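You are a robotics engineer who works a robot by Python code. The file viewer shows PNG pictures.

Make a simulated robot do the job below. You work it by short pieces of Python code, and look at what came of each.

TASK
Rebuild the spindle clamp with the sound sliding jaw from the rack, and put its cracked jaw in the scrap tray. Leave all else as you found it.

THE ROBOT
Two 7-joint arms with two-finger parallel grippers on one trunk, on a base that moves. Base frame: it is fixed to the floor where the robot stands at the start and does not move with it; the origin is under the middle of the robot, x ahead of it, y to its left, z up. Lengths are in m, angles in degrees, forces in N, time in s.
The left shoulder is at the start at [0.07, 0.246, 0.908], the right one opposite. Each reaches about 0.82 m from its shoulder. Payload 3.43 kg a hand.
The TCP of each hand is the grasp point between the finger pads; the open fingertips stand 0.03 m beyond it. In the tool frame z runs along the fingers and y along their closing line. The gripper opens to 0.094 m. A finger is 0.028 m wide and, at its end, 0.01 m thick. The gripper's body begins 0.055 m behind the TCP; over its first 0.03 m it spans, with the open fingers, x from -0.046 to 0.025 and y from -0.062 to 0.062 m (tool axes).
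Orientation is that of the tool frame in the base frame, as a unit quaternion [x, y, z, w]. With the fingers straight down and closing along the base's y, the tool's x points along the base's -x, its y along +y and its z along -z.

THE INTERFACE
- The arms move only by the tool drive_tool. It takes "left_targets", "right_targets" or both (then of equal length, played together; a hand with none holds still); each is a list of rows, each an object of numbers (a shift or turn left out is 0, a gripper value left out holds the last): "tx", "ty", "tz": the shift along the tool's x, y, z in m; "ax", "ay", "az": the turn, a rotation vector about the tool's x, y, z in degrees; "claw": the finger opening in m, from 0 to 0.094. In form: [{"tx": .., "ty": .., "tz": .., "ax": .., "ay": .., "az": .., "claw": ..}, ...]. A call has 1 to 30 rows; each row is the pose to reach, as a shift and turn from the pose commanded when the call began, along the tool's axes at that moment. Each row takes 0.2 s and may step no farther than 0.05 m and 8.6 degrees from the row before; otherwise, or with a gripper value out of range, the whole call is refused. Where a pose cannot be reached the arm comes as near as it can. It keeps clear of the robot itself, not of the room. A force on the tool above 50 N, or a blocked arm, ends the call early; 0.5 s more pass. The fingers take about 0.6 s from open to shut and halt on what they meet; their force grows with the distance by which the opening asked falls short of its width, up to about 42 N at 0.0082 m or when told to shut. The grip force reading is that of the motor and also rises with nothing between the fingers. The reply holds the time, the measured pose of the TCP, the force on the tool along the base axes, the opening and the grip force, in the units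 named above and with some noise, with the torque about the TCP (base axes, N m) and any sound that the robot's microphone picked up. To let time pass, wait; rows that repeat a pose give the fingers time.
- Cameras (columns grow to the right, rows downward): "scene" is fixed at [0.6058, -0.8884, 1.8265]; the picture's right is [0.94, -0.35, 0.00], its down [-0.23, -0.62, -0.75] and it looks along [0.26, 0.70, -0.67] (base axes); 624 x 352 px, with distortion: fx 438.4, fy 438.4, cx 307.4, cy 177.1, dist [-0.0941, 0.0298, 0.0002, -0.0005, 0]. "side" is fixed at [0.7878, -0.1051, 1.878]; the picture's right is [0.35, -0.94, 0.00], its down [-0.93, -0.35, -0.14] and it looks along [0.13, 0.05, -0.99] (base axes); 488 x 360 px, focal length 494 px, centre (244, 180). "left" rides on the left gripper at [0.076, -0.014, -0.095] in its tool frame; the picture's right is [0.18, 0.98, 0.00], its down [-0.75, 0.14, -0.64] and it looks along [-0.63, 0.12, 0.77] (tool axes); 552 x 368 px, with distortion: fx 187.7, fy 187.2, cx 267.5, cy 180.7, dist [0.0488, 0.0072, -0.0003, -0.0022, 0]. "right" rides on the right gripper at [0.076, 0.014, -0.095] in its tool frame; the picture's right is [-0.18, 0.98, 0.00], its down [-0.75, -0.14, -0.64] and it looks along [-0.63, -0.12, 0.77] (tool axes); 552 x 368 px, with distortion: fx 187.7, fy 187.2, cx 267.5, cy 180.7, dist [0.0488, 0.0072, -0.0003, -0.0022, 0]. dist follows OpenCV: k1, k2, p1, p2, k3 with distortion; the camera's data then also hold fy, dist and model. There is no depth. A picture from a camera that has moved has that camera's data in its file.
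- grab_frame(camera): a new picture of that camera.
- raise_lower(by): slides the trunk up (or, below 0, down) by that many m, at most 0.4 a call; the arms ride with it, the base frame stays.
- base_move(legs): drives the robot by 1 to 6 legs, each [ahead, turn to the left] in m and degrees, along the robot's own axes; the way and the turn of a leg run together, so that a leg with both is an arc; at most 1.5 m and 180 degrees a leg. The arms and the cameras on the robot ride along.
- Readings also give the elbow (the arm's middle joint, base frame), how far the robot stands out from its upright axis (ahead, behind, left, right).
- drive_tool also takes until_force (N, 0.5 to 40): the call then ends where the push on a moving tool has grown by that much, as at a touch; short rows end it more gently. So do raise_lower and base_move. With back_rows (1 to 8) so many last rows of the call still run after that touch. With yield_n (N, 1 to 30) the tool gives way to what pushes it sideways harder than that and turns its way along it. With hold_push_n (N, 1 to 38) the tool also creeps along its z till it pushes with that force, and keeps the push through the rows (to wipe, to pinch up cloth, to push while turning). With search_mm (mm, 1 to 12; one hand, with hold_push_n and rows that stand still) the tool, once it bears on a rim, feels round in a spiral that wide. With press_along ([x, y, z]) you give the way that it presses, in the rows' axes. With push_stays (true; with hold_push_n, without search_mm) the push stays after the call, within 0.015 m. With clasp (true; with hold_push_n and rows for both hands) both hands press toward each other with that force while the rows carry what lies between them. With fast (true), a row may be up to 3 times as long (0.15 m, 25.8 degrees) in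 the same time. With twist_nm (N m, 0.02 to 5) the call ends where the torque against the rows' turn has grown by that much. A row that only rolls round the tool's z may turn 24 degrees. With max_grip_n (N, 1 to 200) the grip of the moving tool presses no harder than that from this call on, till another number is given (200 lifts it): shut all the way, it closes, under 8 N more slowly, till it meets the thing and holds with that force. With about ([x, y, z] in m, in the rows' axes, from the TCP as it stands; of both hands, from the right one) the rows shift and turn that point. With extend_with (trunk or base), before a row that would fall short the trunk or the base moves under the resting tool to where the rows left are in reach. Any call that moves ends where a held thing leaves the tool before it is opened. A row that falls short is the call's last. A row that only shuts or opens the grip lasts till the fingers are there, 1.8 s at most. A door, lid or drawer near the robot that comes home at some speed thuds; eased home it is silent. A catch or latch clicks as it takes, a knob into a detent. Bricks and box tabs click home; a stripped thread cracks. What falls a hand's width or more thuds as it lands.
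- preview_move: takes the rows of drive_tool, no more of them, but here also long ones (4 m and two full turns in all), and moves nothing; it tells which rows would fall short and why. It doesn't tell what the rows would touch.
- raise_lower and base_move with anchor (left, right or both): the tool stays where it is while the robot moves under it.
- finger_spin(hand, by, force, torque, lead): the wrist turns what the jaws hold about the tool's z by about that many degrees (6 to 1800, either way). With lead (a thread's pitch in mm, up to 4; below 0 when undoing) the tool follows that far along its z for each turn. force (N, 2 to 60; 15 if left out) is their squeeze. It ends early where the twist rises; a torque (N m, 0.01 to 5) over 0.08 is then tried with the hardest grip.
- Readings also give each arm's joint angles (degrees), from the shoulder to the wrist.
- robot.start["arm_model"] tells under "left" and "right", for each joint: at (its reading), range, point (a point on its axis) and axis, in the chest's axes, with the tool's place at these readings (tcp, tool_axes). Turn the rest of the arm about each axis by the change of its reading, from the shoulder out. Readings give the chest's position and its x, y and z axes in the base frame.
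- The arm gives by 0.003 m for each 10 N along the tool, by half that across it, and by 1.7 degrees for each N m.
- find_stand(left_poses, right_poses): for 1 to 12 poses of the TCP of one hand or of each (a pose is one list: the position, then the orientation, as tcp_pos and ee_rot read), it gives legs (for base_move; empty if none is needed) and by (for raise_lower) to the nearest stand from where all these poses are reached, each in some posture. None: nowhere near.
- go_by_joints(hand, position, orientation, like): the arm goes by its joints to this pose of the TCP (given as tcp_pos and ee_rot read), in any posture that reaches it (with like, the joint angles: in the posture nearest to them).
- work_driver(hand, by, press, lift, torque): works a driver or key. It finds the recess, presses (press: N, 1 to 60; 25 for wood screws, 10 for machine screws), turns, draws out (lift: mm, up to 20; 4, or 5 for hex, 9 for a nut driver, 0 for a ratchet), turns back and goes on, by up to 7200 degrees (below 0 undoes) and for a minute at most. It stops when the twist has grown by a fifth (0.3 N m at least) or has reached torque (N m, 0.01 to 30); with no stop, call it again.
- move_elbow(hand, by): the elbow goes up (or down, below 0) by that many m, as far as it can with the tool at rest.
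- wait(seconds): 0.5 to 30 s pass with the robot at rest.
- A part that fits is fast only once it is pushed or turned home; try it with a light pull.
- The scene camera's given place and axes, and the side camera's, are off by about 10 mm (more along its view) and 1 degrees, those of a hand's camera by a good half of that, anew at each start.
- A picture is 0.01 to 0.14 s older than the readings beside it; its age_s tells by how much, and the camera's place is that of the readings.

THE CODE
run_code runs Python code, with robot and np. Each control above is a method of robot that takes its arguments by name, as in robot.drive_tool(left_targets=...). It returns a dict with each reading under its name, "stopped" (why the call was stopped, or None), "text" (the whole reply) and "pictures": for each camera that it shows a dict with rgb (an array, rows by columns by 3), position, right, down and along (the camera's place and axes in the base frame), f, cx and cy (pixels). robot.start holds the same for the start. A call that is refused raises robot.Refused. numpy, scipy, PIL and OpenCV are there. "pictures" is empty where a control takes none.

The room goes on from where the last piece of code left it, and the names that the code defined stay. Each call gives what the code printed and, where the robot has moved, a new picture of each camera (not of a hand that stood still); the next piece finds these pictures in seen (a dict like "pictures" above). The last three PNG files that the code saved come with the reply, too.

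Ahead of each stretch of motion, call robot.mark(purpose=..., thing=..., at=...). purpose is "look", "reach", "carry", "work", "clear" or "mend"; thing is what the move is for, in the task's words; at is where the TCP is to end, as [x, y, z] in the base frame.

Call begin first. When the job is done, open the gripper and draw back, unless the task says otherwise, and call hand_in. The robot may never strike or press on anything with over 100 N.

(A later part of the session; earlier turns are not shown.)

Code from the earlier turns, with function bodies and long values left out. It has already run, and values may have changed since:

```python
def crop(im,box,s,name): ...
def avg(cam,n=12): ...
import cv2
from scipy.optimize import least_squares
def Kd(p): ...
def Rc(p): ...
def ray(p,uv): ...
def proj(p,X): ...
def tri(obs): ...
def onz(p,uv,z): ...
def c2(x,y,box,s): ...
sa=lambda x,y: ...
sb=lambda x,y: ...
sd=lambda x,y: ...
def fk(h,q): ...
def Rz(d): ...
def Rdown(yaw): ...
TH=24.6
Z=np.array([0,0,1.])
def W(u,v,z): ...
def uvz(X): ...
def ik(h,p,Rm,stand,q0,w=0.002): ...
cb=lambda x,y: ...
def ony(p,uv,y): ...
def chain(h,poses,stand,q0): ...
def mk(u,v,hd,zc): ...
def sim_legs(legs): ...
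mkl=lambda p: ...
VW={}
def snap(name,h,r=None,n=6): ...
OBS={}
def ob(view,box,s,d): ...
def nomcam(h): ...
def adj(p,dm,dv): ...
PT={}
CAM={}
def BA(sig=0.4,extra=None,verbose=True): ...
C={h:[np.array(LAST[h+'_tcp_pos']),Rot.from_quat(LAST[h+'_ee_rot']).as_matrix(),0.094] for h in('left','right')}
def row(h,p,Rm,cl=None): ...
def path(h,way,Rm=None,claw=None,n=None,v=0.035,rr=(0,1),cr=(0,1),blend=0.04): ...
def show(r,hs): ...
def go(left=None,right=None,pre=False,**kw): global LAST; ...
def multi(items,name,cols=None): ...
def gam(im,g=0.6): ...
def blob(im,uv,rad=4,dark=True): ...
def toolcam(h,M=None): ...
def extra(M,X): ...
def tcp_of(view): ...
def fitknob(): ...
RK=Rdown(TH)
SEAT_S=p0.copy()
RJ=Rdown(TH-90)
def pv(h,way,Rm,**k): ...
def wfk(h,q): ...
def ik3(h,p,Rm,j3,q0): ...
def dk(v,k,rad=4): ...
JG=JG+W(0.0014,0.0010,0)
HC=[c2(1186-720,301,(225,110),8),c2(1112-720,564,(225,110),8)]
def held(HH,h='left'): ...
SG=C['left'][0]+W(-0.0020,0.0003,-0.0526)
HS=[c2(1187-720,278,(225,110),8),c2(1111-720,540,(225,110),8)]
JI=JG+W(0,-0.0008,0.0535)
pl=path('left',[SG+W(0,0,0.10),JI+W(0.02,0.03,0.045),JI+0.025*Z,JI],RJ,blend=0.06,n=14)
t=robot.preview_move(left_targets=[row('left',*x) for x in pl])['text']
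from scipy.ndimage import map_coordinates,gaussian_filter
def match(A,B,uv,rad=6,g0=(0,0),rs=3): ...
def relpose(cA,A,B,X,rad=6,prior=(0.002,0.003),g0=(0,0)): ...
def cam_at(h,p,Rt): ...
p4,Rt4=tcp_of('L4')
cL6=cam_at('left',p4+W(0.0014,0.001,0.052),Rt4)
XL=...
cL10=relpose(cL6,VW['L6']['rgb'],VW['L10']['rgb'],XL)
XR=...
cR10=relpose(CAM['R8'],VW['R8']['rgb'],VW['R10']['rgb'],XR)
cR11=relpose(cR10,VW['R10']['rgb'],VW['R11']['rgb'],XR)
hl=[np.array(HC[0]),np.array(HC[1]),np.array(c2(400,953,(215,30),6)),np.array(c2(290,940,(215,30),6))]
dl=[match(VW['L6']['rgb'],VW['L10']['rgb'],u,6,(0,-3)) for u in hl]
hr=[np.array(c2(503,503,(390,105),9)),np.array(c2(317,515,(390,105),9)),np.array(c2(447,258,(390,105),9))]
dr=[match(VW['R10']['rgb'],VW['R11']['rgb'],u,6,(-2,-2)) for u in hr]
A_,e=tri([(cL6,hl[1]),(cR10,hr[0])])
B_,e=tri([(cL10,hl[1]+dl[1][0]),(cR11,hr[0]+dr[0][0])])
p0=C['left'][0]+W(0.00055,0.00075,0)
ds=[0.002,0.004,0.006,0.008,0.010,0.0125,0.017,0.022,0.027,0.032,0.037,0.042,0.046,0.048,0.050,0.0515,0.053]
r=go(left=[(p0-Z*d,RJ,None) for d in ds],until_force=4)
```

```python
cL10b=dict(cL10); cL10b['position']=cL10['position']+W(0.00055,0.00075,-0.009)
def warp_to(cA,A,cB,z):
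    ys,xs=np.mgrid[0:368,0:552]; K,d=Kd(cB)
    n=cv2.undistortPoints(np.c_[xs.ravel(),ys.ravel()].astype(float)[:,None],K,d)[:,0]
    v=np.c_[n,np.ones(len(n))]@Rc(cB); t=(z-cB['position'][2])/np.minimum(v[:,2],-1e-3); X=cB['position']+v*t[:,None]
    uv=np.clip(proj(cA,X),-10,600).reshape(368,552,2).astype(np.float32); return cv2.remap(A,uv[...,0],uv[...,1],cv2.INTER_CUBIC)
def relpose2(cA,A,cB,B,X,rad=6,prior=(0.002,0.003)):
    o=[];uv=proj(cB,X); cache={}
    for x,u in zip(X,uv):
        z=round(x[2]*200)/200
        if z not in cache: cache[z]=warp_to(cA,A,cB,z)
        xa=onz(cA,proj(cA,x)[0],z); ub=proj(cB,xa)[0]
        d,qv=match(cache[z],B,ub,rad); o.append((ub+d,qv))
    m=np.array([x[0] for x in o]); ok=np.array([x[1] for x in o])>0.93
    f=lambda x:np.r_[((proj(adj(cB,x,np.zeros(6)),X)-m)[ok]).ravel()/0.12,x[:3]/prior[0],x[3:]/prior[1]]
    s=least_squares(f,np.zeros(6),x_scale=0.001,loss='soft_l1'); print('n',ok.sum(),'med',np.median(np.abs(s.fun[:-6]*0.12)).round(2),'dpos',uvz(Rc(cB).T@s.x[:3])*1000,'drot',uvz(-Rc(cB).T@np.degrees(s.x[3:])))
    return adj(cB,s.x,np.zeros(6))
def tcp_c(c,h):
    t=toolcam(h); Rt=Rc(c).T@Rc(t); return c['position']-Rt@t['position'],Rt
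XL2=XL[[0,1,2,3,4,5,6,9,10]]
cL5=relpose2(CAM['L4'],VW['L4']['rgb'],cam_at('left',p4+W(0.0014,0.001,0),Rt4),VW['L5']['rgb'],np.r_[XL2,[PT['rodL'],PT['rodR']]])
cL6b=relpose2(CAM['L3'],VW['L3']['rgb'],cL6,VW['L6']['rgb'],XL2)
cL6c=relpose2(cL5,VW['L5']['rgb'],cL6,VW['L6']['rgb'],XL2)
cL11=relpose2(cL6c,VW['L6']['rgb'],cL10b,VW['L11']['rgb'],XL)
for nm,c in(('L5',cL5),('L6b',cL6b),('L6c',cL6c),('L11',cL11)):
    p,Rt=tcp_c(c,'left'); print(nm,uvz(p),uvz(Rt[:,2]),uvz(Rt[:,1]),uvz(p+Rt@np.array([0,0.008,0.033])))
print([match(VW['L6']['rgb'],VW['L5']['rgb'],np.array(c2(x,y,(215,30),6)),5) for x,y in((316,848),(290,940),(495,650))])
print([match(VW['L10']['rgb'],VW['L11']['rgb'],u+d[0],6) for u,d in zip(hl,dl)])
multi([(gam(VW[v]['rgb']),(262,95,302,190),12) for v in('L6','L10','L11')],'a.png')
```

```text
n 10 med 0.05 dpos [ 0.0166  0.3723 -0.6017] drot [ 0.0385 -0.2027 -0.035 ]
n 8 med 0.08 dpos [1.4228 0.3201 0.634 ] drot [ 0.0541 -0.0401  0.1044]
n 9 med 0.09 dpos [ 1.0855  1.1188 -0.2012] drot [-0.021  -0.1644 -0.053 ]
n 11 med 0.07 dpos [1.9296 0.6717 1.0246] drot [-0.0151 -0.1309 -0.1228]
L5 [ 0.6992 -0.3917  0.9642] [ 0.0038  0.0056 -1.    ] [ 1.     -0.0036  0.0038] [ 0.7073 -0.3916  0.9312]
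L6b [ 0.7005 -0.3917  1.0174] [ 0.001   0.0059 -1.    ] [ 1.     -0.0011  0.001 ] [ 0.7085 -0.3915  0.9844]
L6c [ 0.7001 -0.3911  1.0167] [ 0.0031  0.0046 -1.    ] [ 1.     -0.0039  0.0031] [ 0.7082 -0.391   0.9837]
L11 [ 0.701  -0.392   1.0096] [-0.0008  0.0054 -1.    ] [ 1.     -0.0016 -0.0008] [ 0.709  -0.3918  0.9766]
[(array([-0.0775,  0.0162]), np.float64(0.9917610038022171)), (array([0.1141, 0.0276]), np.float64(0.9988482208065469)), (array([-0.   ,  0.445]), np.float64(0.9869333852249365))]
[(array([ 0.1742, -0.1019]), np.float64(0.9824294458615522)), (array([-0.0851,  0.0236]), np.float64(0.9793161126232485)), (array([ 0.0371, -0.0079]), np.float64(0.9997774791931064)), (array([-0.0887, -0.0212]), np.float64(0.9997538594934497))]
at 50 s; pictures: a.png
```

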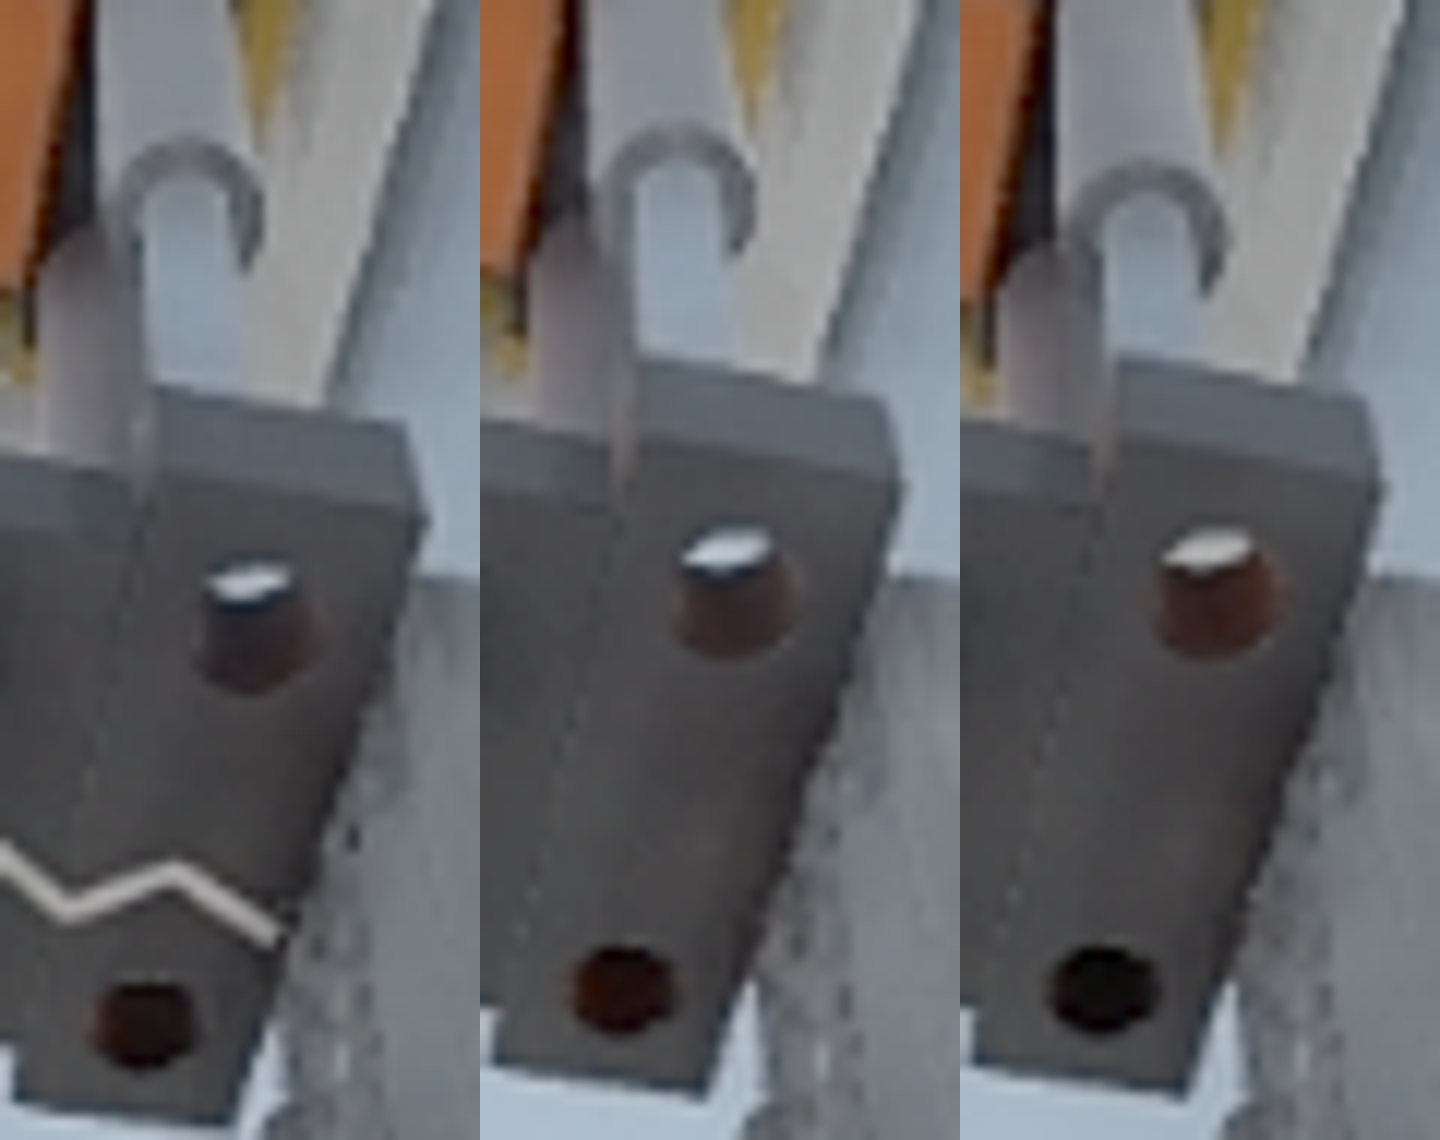

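```python
tc=toolcam('left')
def onx(p,uv,x):
    o,v=ray(p,uv);return o+v*(x-o[0])/v[0]
def edges(im,rowy,x0,x1):
    g=im[rowy-1:rowy+2,x0:x1].astype(float).mean(0); return g.round(0)
for v,rows in(('L11',(120,122)),('L10',(120,122)),('L6',(122,124))):
    for ry in rows:
        g=VW[v]['rgb'][ry,270:287].astype(int); print(v,ry,g.sum(1)//3, g[:,2]-g[:,0])
for nm,uv in(('L11',(278.0,122.8)),('L10',c2(690-480,340,(262,95),12)),('L6',c2(198,365,(262,95),12)),('L5 rod',c2(410,590,(215,50),6)),('L5 top',c2(428,745,(215,50),6))):
    print(nm,onx(tc,uv,0.015)*1000)
print(onz(tc,HS[0],0.0215)*1000)
cR12=relpose(cR11,VW['R11']['rgb'],VW['R12']['rgb'],XR[[0,1,2,4,5,6,7,9,11,12]])
uvR=np.array(c2(616,1355-720,(370,85),9)); print(tri([(cL11,hl[1]+dl[1][0]),(cR12,uvR)])[0]@Rz(TH), uvz(PT['rodR']))
```

```text
L11 120 [ 46  51  47  46 102 107 106 108 108 107 107 105 105 112 107 108 110] [ 3  5  8 14 23 30 32 32 32 30 28 21 13  5  1  1  1]
L11 122 [ 47  50  52  57  99 108 106 108 106 106 106 108 111 110 112 110 110] [ 3  5  7 13 22 29 31 32 31 31 28 23 15  7  2  1  2]
L10 120 [ 54  53  51  52  63 110 121 119 120 119 117 117 119 114 114 114 114] [ 3  4  5  7 14 24 32 34 35 35 34 31 24 13  5  1  0]
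L10 122 [ 60  57  54  55  62 107 121 117 117 115 115 116 116 119 115 116 116] [ 4  4  5  7 13 21 28 32 33 33 32 31 25 15  7  2  1]
L6 122 [ 56  54  54  56  93 108 108 112 110 109 110 111 113 111 111 109 109] [ 5  5  7 13 21 28 31 33 33 32 30 24 15  6  2  1  1]
L6 124 [ 58  55  57  56  82 104 105 107 107 107 108 108 112 111 112 112 110] [ 5  5  7 11 19 26 29 31 32 31 30 25 16  7  2  1  1]
L11 [15.      6.2968 57.5944]
L10 [15.      7.1789 57.9163]
L6 [15.      6.1009 53.2315]
L5 rod [15.      7.8259 16.5525]
L5 top [ 15.       7.6892 -12.2027]
[15.0589  8.1637 21.5   ]
n 10 rms 0.1 dpos [ 0.2731  0.282  -0.409 ] drot [-0.0096  0.0504 -0.0166]
[ 0.7088 -0.4071  0.988 ] [ 0.7068 -0.4071  0.9759]
at 50 s; pictures: none, as the robot has not moved
```

```python
p0=C['left'][0]+W(-0.0015,-0.0002,0)
ds=[0.0,0.001,0.0025,0.004,0.006,0.010,0.015,0.020,0.025,0.030,0.035,0.038,0.040,0.042,0.044,0.046]
robot.mark(purpose='carry',thing='sound sliding jaw',at=(p0-0.043*Z).tolist())
r=go(left=[(p0-Z*d,RJ,None) for d in ds],until_force=5)
if r['stopped']: C['left'][0]=p0+Z*(r['left_tcp_pos'][2]+0.0005-p0[2])
print('went',p0[2]-r['left_tcp_pos'][2])
snap('L12','left'); snap('R13','right')
multi([(gam(VW[v]['rgb']),(215,50,335,220),6) for v in('L5','L12')],'a.png')
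multi([(gam(VW[v]['rgb']),(370,85,480,165),9) for v in('R9','R13')],'b.png',1)
```

```text
left t 53.6 stop stopped in row 16 (left hand): the force on the tool changed by as much as was asked; the commanded pose now lies on the row's line, as far along as the tool got uvz [ 0.6991 -0.3902  0.9699] d [-0.0474  1.207   4.1   ] rot [-0.06  0.1  -0.01] F [ 0.4 -0.2  0.7] M [ 0.05 -0.02 -0.02] w 0.0314 24.5 q [127.5, 13.0, 47.5, 115.2, -46.9, -58.2, 13.0]
["left joints allow a turn about the tool's z of: [210.0, -150.0]", 'chest position: [0.4313, -0.2018, 1.2054]', "stopped in row 16 (left hand): the force on the tool changed by as much as was asked; the commanded pose now lies on the row's line, as far along as the tool got"]
went 0.041899999999999826
at 54 s; pictures: scene, left, side, a.png, b.png
```

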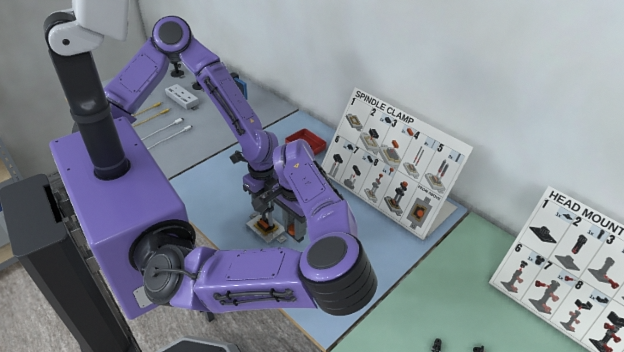

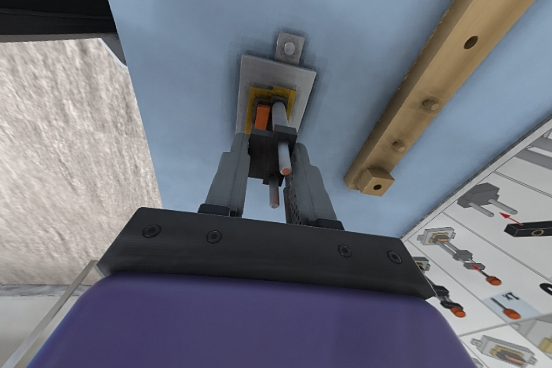

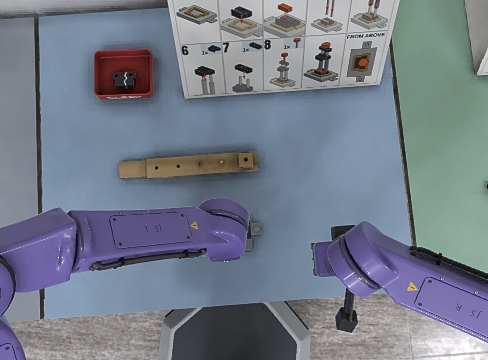

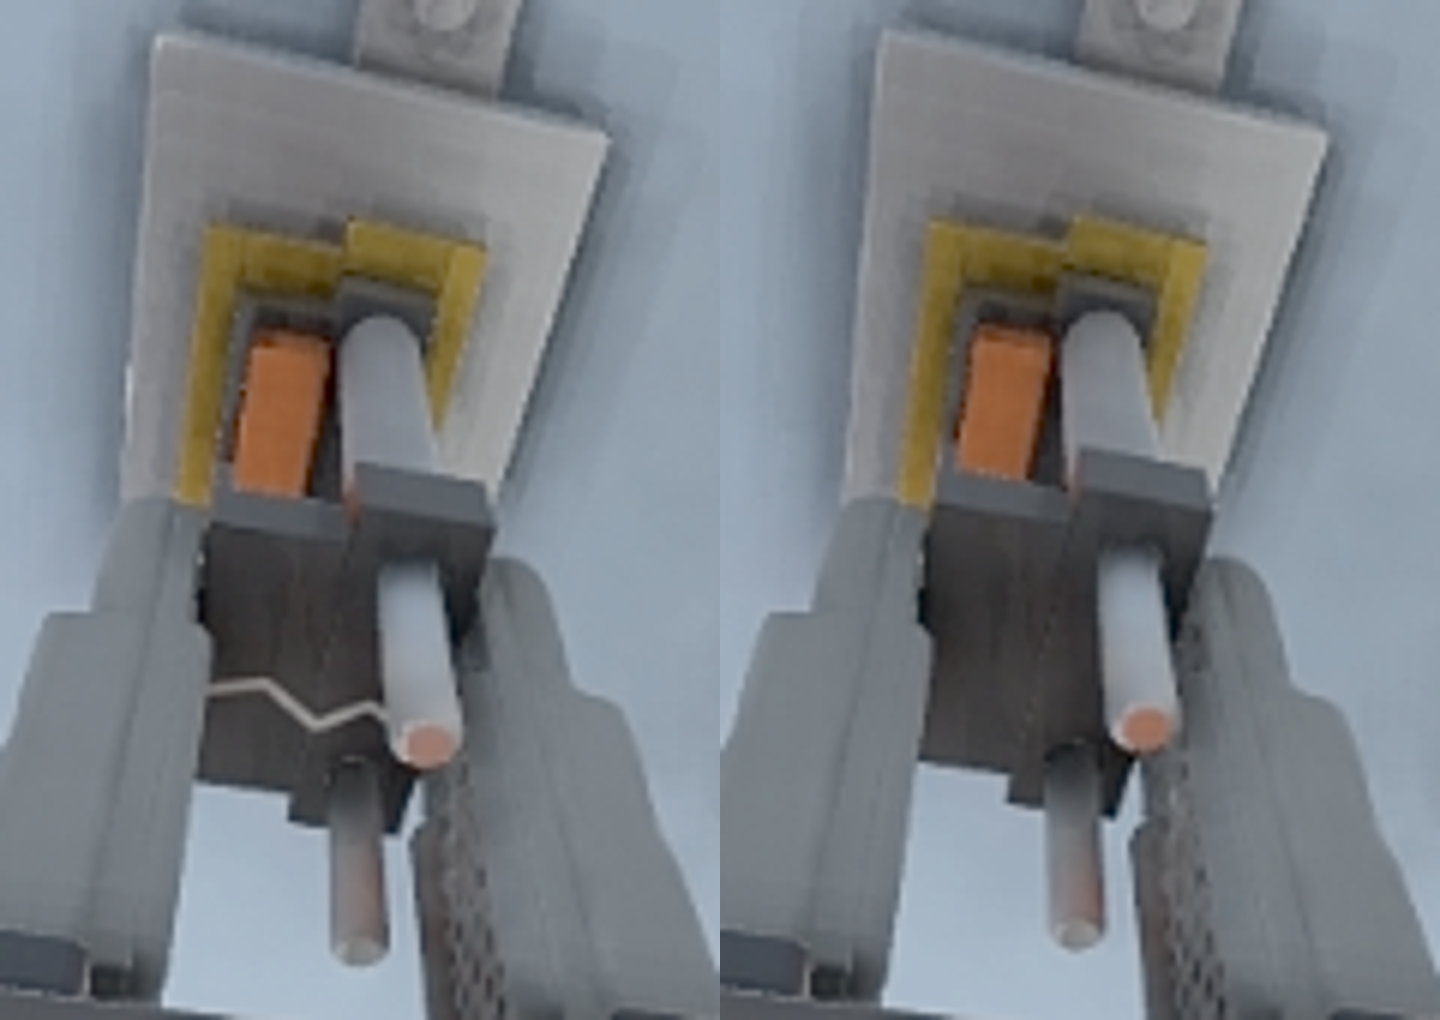

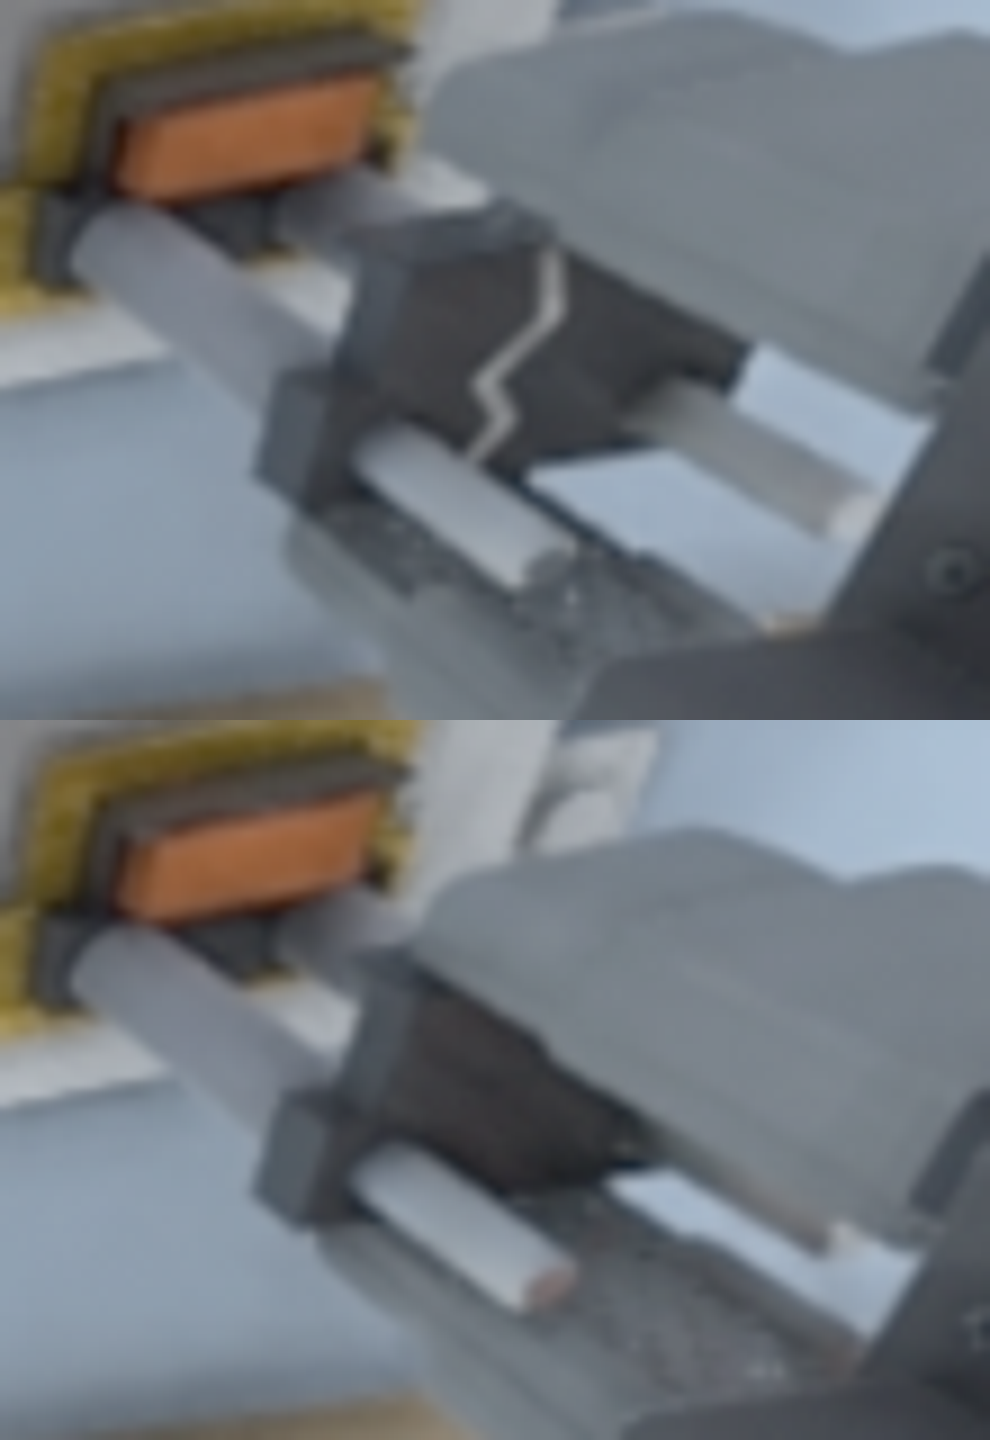

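```python
p1=C['left'][0].copy()
LP=W(0.885,-0.29,1.045)
c=cam_at('left',LP,RJ); print(proj(c,[W(.707,-.392,.976),W(.707,-.392,1.0),W(.707,-.392,.86)]))
C['left'][2]=0.05
pl=path('left',[p1+0.085*Z,LP],RJ,claw=0.06,n=10,blend=0.035)
BA_=SEAT_S+0.013*Z
pr=path('right',[np.r_[SEAT_S[:2],1.068],BA_],RK,n=11,blend=0.025)
hold=(C['right'][0].copy(),RK,None)
pr=[hold]*5+pr; pl=pl+[pl[-1]]*(len(pr)-len(pl))
for a,b in zip(pl,pr): print(uvz(a[0]),uvz(b[0]),round(np.linalg.norm((a[0]-b[0])[:2]),3))
go(left=pl,right=pr,pre=True)
```

```text
[[ 93.3884 185.4601]
 [ 75.6157 201.1116]
 [145.9697 137.6016]]
[ 0.6992 -0.3915  0.9885] [ 0.6448 -0.5711  1.0643] 0.188
[ 0.6992 -0.3915  1.0134] [ 0.6448 -0.5711  1.0643] 0.188
[ 0.7041 -0.3888  1.0424] [ 0.6448 -0.5711  1.0643] 0.192
[ 0.7302 -0.3745  1.0537] [ 0.6448 -0.5711  1.0643] 0.214
[ 0.7609 -0.3577  1.0519] [ 0.6448 -0.5711  1.0643] 0.243
[ 0.7917 -0.3409  1.0502] [ 0.649  -0.5591  1.0646] 0.261
[ 0.821  -0.3249  1.0486] [ 0.6546 -0.5429  1.0649] 0.274
[ 0.8473 -0.3106  1.0471] [ 0.6614 -0.5234  1.0653] 0.283
[ 0.8691 -0.2987  1.0459] [ 0.669  -0.5016  1.0657] 0.285
[ 0.885 -0.29   1.045] [ 0.6771 -0.4783  1.0662] 0.28
[ 0.885 -0.29   1.045] [ 0.6854 -0.4545  1.0667] 0.259
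[ 0.885 -0.29   1.045] [ 0.6935 -0.4313  1.0672] 0.238
[ 0.885 -0.29   1.045] [ 0.7011 -0.4094  1.0671] 0.219
[ 0.885 -0.29   1.045] [ 0.7065 -0.3939  1.0565] 0.207
[ 0.885 -0.29   1.045] [ 0.707  -0.3923  1.0396] 0.205
[ 0.885 -0.29   1.045] [ 0.707  -0.3923  1.0269] 0.205
every row is in reach
at 54 s; pictures: scene, side
```

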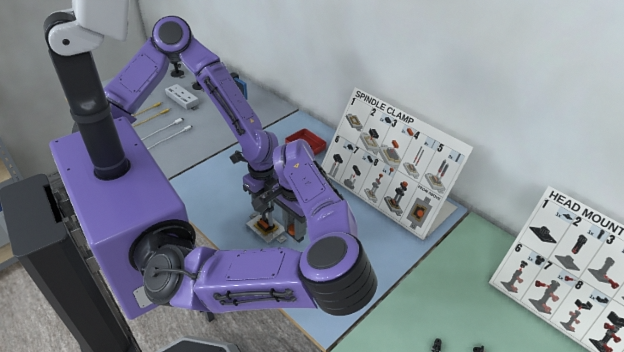

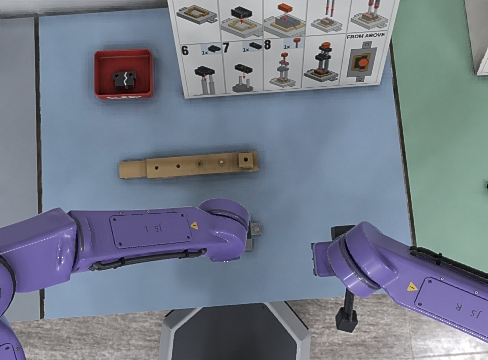

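```python
robot.mark(purpose='clear',thing='sound sliding jaw',at=LP.tolist())
r=go(left=[(p1,RJ,0.05)])
robot.mark(purpose='carry',thing='bridge with spindle',at=BA_.tolist())
r=go(left=pl,right=pr); snap('L13','left'); snap('R14','right')
multi([(gam(VW[v]['rgb']),(220,70,310,185),8) for v in('R7','R14')],'a.png')
crop(gam(VW['L13']['rgb']),(20,100,180,250),8,'b.png')
```

```text
left t 54.2 stop None uvz [ 0.6992 -0.3904  0.9697] d [ 0.0019  1.0745 -0.7   ] rot [0.13 0.22 0.15] F [-0.2 -0.  -0.2] M [-0.02  0.02 -0.02] w 0.0505 0.2 q [127.4, 12.9, 47.5, 115.2, -46.9, -58.2, 13.0]
["left joints allow a turn about the tool's z of: [210.0, -150.0]", 'chest position: [0.4313, -0.2018, 1.2055]']
left t 58.3 stop None uvz [ 0.8857 -0.2919  1.0443] d [ 0.6818 -1.8849 -0.7   ] rot [-0.06  0.1   0.05] F [-0.   0.4  0.1] M [-0.01 -0.   -0.04] w 0.0595 0.1 q [123.3, 27.3, 47.1, 86.4, -33.3, -82.1, -15.2]
right t 58.3 stop None uvz [ 0.7054 -0.3935  1.0306] d [-1.5667 -1.1713  3.7   ] rot [ 0.2  -0.16 -0.  ] F [ 0.2 -0.4  0.5] M [ 0.01  0.03 -0.03] w 0.0266 24.9 q [114.9, 11.8, 69.4, 103.7, 87.2, 83.6, -129.9]
["left joints allow a turn about the tool's z of: [200.0, -230.0]", "right joints allow a turn about the tool's z of: [300.0, -40.0]", 'chest position: [0.4302, -0.2022, 1.2087]']
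at 58 s; pictures: scene, right, left, side, a.png, b.png
```

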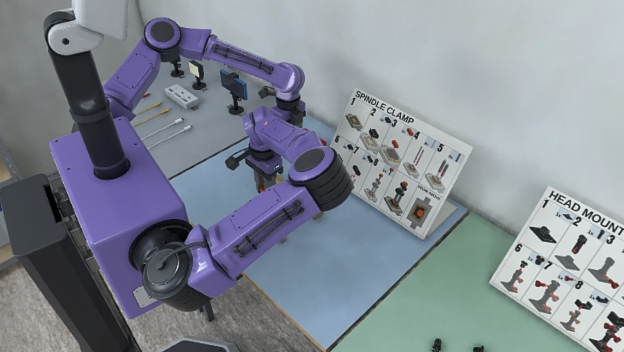

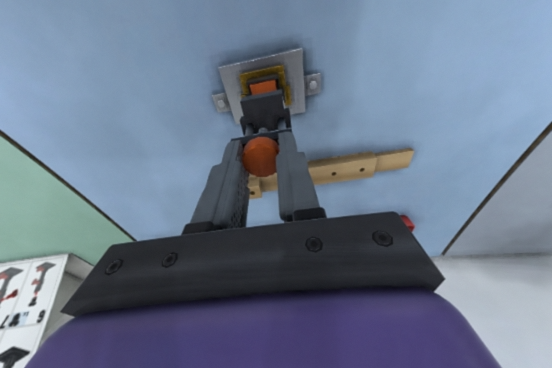

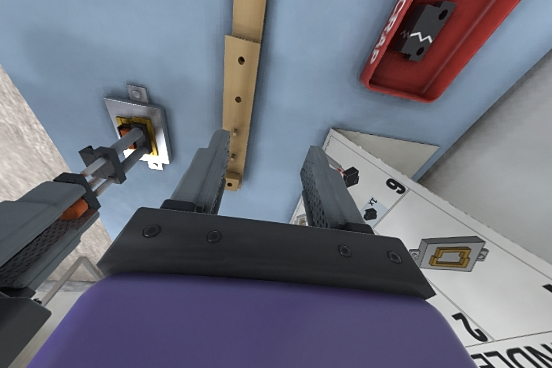

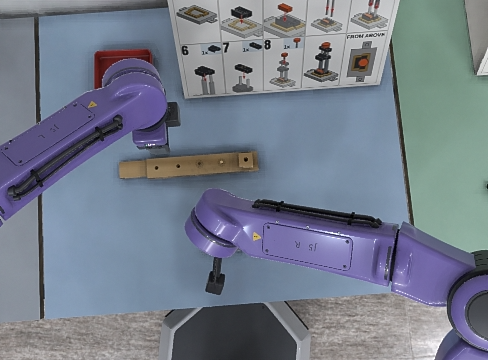

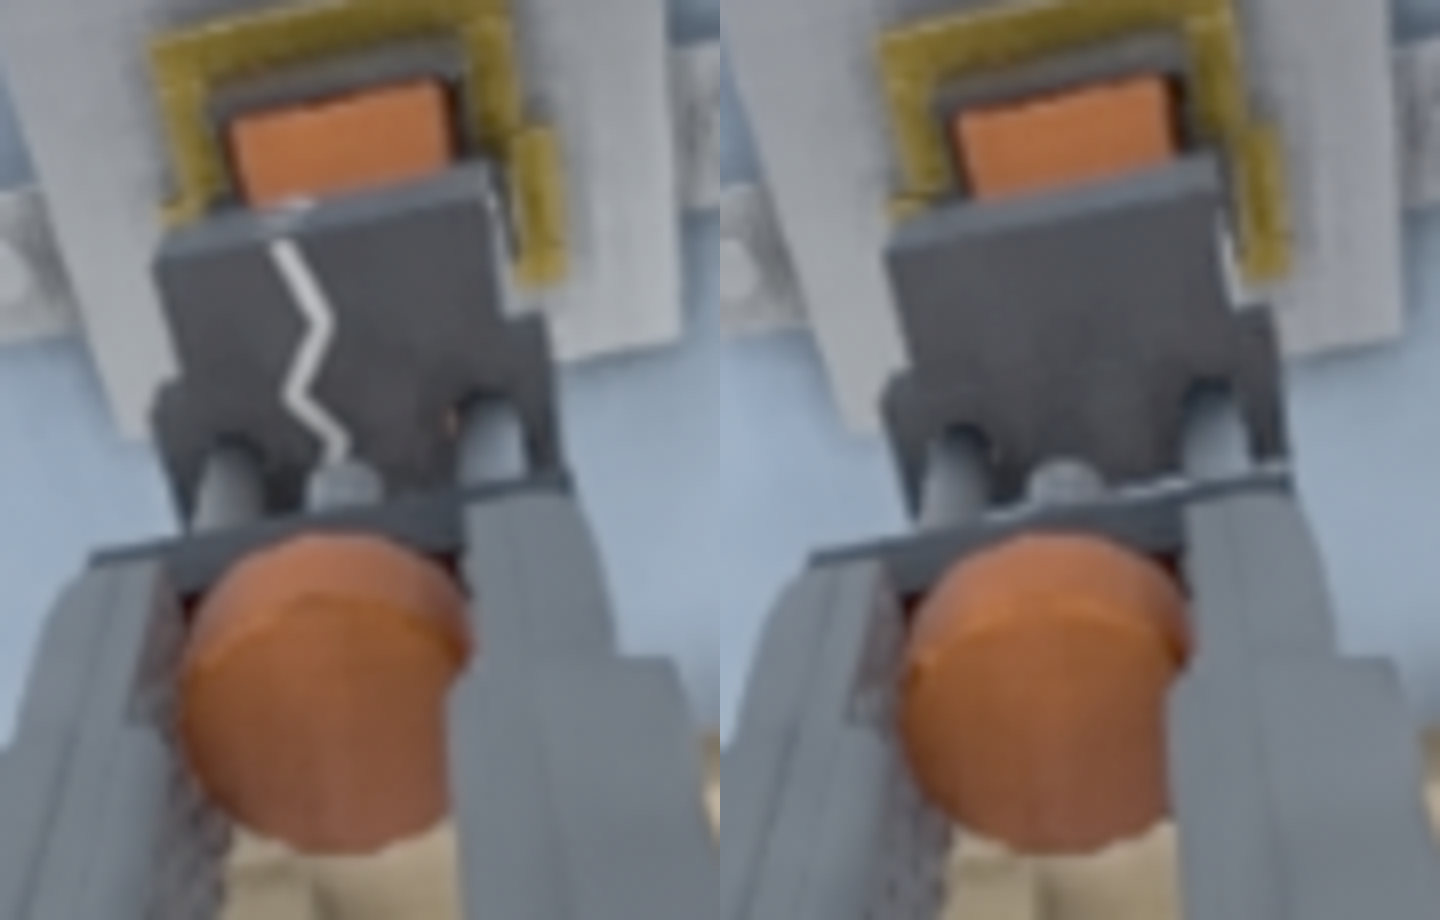

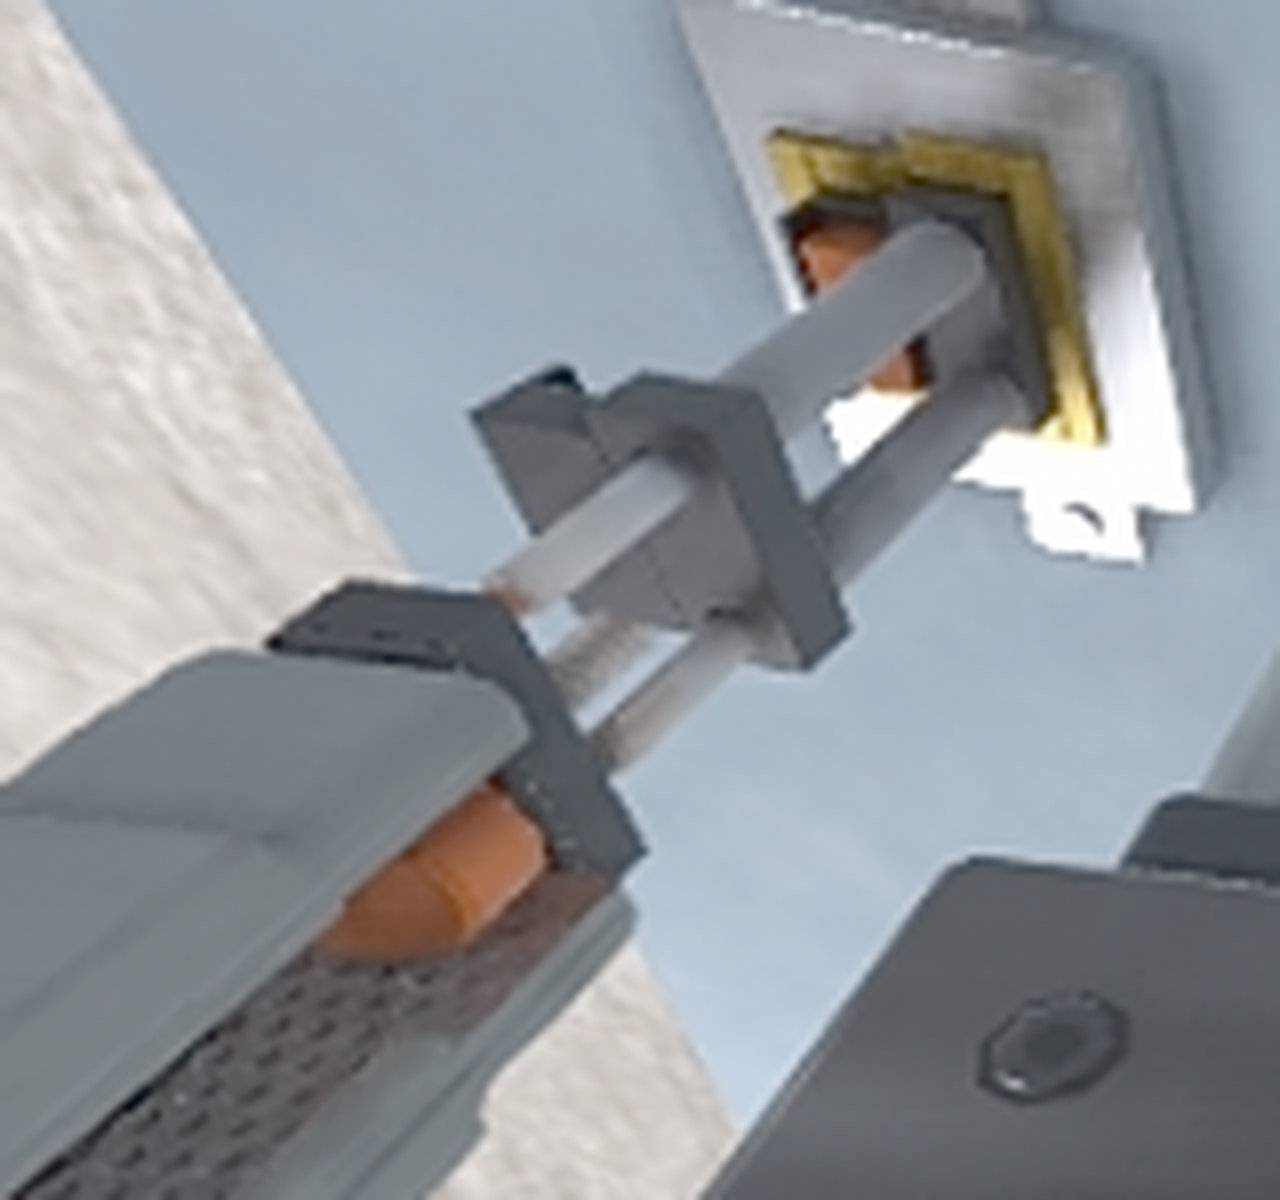

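```python
p3,Rt3=tcp_of('R3')
XS=np.array([PT[k] for k in('plateFL','plateFR','plateBL','screwL','screwR','padFL','padFR','jFL','jFR','hole1','hole2','blockhole')]+[W(.679,-.366,.86),W(.679,-.418,.86),W(1.01,-.14,.873)])
cR6=relpose2(CAM['R3'],VW['R3']['rgb'],cam_at('right',W(.7083,-.3915,1.0135),RK),VW['R6']['rgb'],XS,5)
cR7=relpose2(cR6,VW['R6']['rgb'],cam_at('right',W(.707,-.3915,1.026),RK),VW['R7']['rgb'],XS,5)
cR14=relpose2(cR6,VW['R6']['rgb'],cam_at('right',W(.707,-.3925,1.029),RK),VW['R14']['rgb'],XS,5)
cR14b=relpose2(cR7,VW['R7']['rgb'],cam_at('right',W(.707,-.3925,1.029),RK),VW['R14']['rgb'],XS,5)
for nm,c in(('R6',cR6),('R7',cR7),('R14',cR14),('R14b',cR14b)):
    p,Rt=tcp_c(c,'right'); print(nm,uvz(p),uvz(Rt[:,2]),uvz(Rt[:,1]),uvz(p+Rt@np.array([0,0,0.045])))
print([match(VW['R6']['rgb'],VW['R14']['rgb'],np.array(c2(x,y,(220,70),8)),4) for x,y in((95,555),(565,470),(330,540),(330,850))])
ob('L13',(20,100),8,{'plateBL':(1120,68),'plateBR':(1195,513),'jFL':(470,413),'jBR':(806,672),'screwR':(1085,530)})
OBS.pop(('L13','screwR'))
cL13=cam_at('left',*[LP+W(0.0007,-0.0015,-0.0015),RJ])
X13=np.array([PT['plateBL'],PT['plateBR'],PT['jFL'],W(.7143,-.4165,.9445),W(.7145,-.3682,.9445),PT['hole1'],PT['hole2'],PT['blockhole'],W(.7068,-.3775,.9757)])
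u13=np.array([c2(x,y,(20,100),8) for x,y in((1120,68),(1195,513),(470,413),(806,672),(693,427))]+[blob(VW['L13']['rgb'],u,r_) for u,r_ in(((241,61),6),((238,99),5),((233,183),3))]+[c2(503,598,(20,100),8)])
s=least_squares(lambda x:np.r_[(proj(adj(cL13,x,np.zeros(6)),X13)-u13).ravel()/0.4,x[:3]/.002,x[3:]/.003],np.zeros(6),x_scale=.001,loss='soft_l1'); print((s.fun*0.4).round(1)); cL13=adj(cL13,s.x,np.zeros(6))
cs=[c2(x,y,(20,100),8) for x,y in((352,580),(505,597),(648,853))]
for z in(0.983,0.984,0.985,0.986): print(z,[uvz(onz(cL13,u,z))[:2] for u in cs])
```

```text
n 13 med 0.09 dpos [-1.2284 -1.0509  0.2253] drot [ 0.1566 -0.1626 -0.0745]
n 15 med 0.13 dpos [-1.1506 -1.6386  0.6923] drot [ 0.0592 -0.1679 -0.0991]
n 14 med 0.09 dpos [-0.5263 -1.6869 -0.3552] drot [ 0.0909 -0.0552  0.0135]
n 14 med 0.14 dpos [-0.817  -1.3819 -0.0483] drot [ 0.0295 -0.0935  0.015 ]
R6 [ 0.7073 -0.3924  1.0139] [ 0.0028  0.0027 -1.    ] [0.0013 1.     0.0027] [ 0.7074 -0.3923  0.9689]
R7 [ 0.7061 -0.3932  1.0269] [ 0.0029  0.001  -1.    ] [0.0017 1.     0.001 ] [ 0.7062 -0.3931  0.9819]
R14 [ 0.7066 -0.394   1.0287] [ 0.001   0.0016 -1.    ] [-0.0002  1.      0.0016] [ 0.7066 -0.394   0.9837]
R14b [ 0.7063 -0.3938  1.0291] [ 0.0016  0.0005 -1.    ] [-0.0003  1.      0.0005] [ 0.7064 -0.3938  0.9841]
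[(array([ 0.0298, -0.0582]), np.float64(0.9987683489043836)), (array([1.2294, 1.4023]), np.float64(0.9609591715252706)), (array([ 0.8862, -0.0342]), np.float64(0.995973080567365)), (array([-0.9427, -0.246 ]), np.float64(0.98450793657691))]
[ 0.   0.5  0.2  0.3 -1.2  0.   0.5 -0.   1.8 -0.4 -0.2  0.  -0.1 -0.2 -0.1  0.1 -0.1  0.   0.1 -0.   0.4  0.2 -0.2  0.3]
0.983 [array([ 0.6992, -0.3703]), array([ 0.7146, -0.3699]), array([ 0.7144, -0.418 ])]
0.984 [array([ 0.7003, -0.3693]), array([ 0.7156, -0.3689]), array([ 0.7154, -0.4167])]
0.985 [array([ 0.7014, -0.3683]), array([ 0.7166, -0.3679]), array([ 0.7164, -0.4154])]
0.986 [array([ 0.7025, -0.3673]), array([ 0.7176, -0.3669]), array([ 0.7174, -0.4141])]
at 58 s; pictures: none, as the robot has not moved
```

```python
p0=C['right'][0]+W(0.0008,0.0016,-0.005)
robot.mark(purpose='carry',thing='bridge with spindle',at=(p0-0.010*Z).tolist())
r=go(right=path('right',[p0],n=2),until_force=4); snap('R15','right'); snap('L14','left')
cR15=relpose2(cR6,VW['R6']['rgb'],cam_at('right',W(.7073,-.3924,1.024),RK),VW['R15']['rgb'],XS,5)
for nm,c in(('R6',cR6),('R15',cR15)):
    p,Rt=tcp_c(c,'right'); print(nm,uvz(p),uvz(Rt[:,2]),uvz(Rt[:,1]),uvz(p+Rt@np.array([0,0,0.045])))
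multi([(gam(VW[v]['rgb']),(45,140,135,220),9) for v in('L13','L14')],'a.png')
```

```text
right t 59.2 stop None uvz [ 0.7079 -0.392   1.0232] d [ 0.0872 -1.2552  1.3   ] rot [ 0.2  -0.16 -0.  ] F [0.6 0.5 0.5] M [-0.01  0.   -0.01] w 0.0266 25.0 q [114.3, 11.4, 69.0, 103.3, 86.8, 83.1, -129.5]
["right joints allow a turn about the tool's z of: [300.0, -40.0]", 'chest position: [0.4301, -0.2021, 1.2087]']
n 13 med 0.06 dpos [ 0.6189 -0.6627 -0.5011] drot [ 0.1093 -0.0158 -0.0047]
R6 [ 0.7073 -0.3924  1.0139] [ 0.0028  0.0027 -1.    ] [0.0013 1.     0.0027] [ 0.7074 -0.3923  0.9689]
R15 [ 0.7079 -0.3929  1.0235] [ 0.0003  0.0019 -1.    ] [0.0001 1.     0.0019] [ 0.708  -0.3928  0.9785]
at 59 s; pictures: scene, right, side, a.png
```

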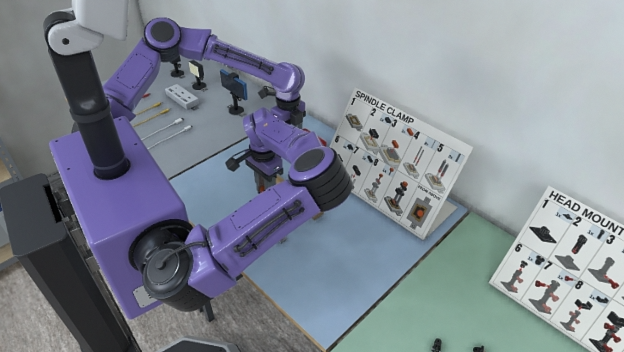

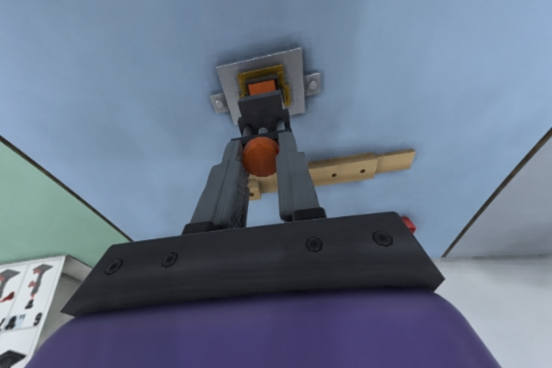

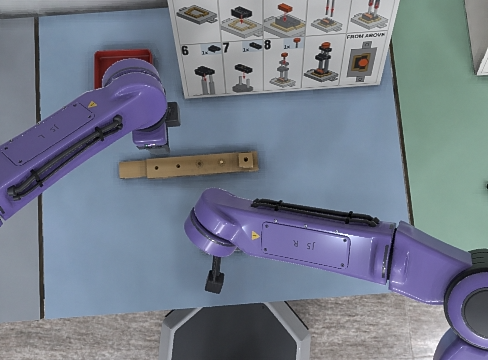

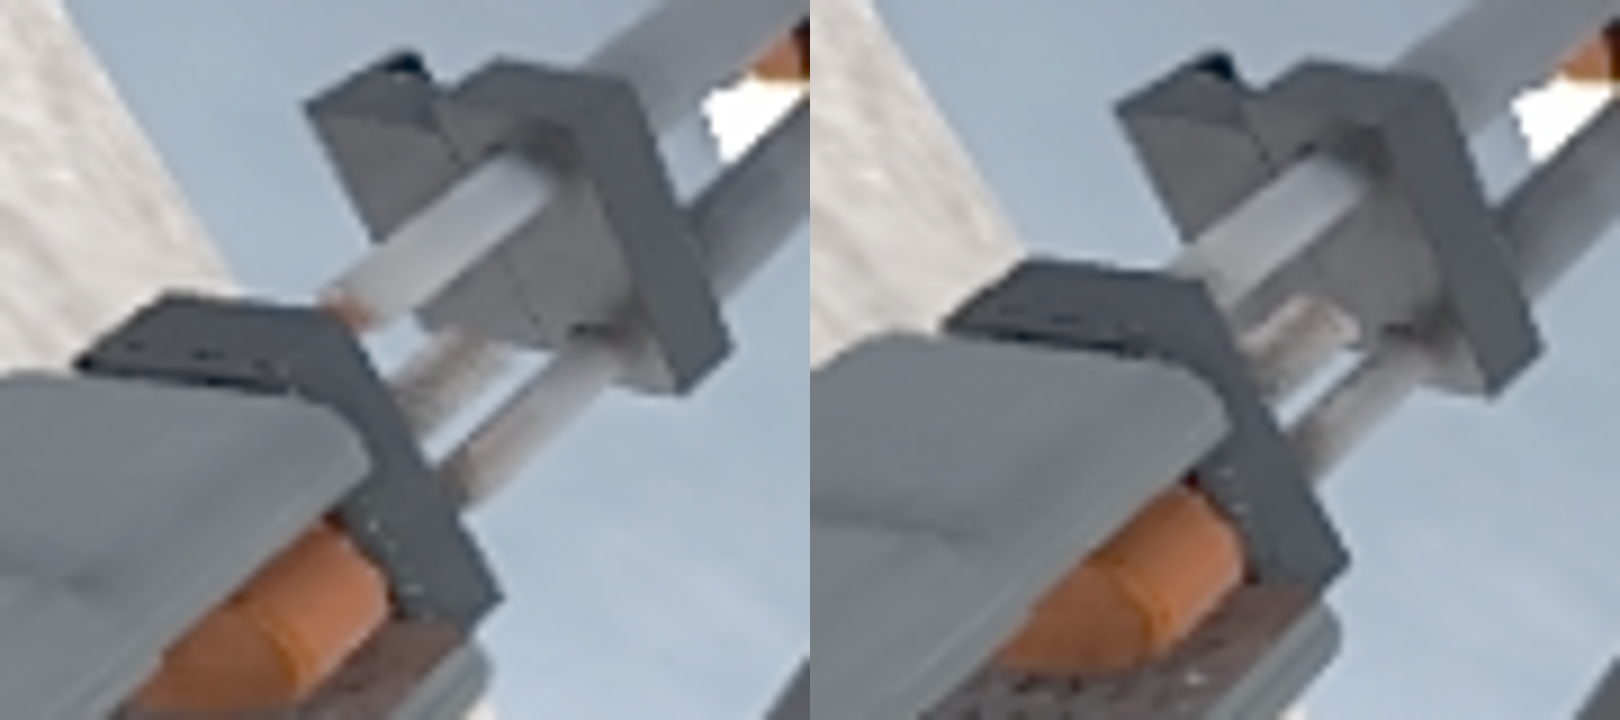

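```python
p0=C['right'][0]+W(-0.0006,0.0005,0)
ds=[0.001,0.0025,0.004,0.0055,0.007,0.0085,0.010,0.0115,0.013]
robot.mark(purpose='work',thing='bridge with spindle',at=(p0-0.0096*Z).tolist())
r=go(right=[(p0-Z*d,RK,None) for d in ds],until_force=6)
snap('R16','right'); snap('L15','left')
cR16=relpose2(cR6,VW['R6']['rgb'],cam_at('right',W(.7073,-.3924,r['right_tcp_pos'][2]),RK),VW['R16']['rgb'],XS,5)
for nm,c in(('R6',cR6),('R16',cR16)):
    p,Rt=tcp_c(c,'right'); print(nm,uvz(p),uvz(Rt[:,2]),uvz(Rt[:,1]),uvz(p+Rt@np.array([0,0,0.045])))
multi([(gam(VW[v]['rgb']),(45,140,135,220),9) for v in('L14','L15')],'a.png')
multi([(gam(VW[v]['rgb']),(220,70,310,185),8) for v in('R6','R16')],'b.png')
```

```text
right t 61.2 stop None uvz [ 0.7086 -0.3913  1.0133] d [ 1.4255 -1.1034  4.4   ] rot [ 0.2  -0.16 -0.  ] F [-0.2 -0.6  3.5] M [-0.06  0.01  0.02] w 0.0266 24.5 q [113.3, 10.8, 68.4, 103.1, 86.1, 82.1, -128.7]
["right joints allow a turn about the tool's z of: [300.0, -40.0]", 'chest position: [0.4298, -0.2023, 1.2088]']
n 15 med 0.13 dpos [ 0.2755  0.3609 -0.1293] drot [ 0.1172 -0.0771 -0.0325]
R6 [ 0.7073 -0.3924  1.0139] [ 0.0028  0.0027 -1.    ] [0.0013 1.     0.0027] [ 0.7074 -0.3923  0.9689]
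R16 [ 0.7077 -0.3919  1.0132] [ 0.0013  0.002  -1.    ] [0.0006 1.     0.002 ] [ 0.7077 -0.3918  0.9682]
at 61 s; pictures: scene, right, side, a.png, b.png
```

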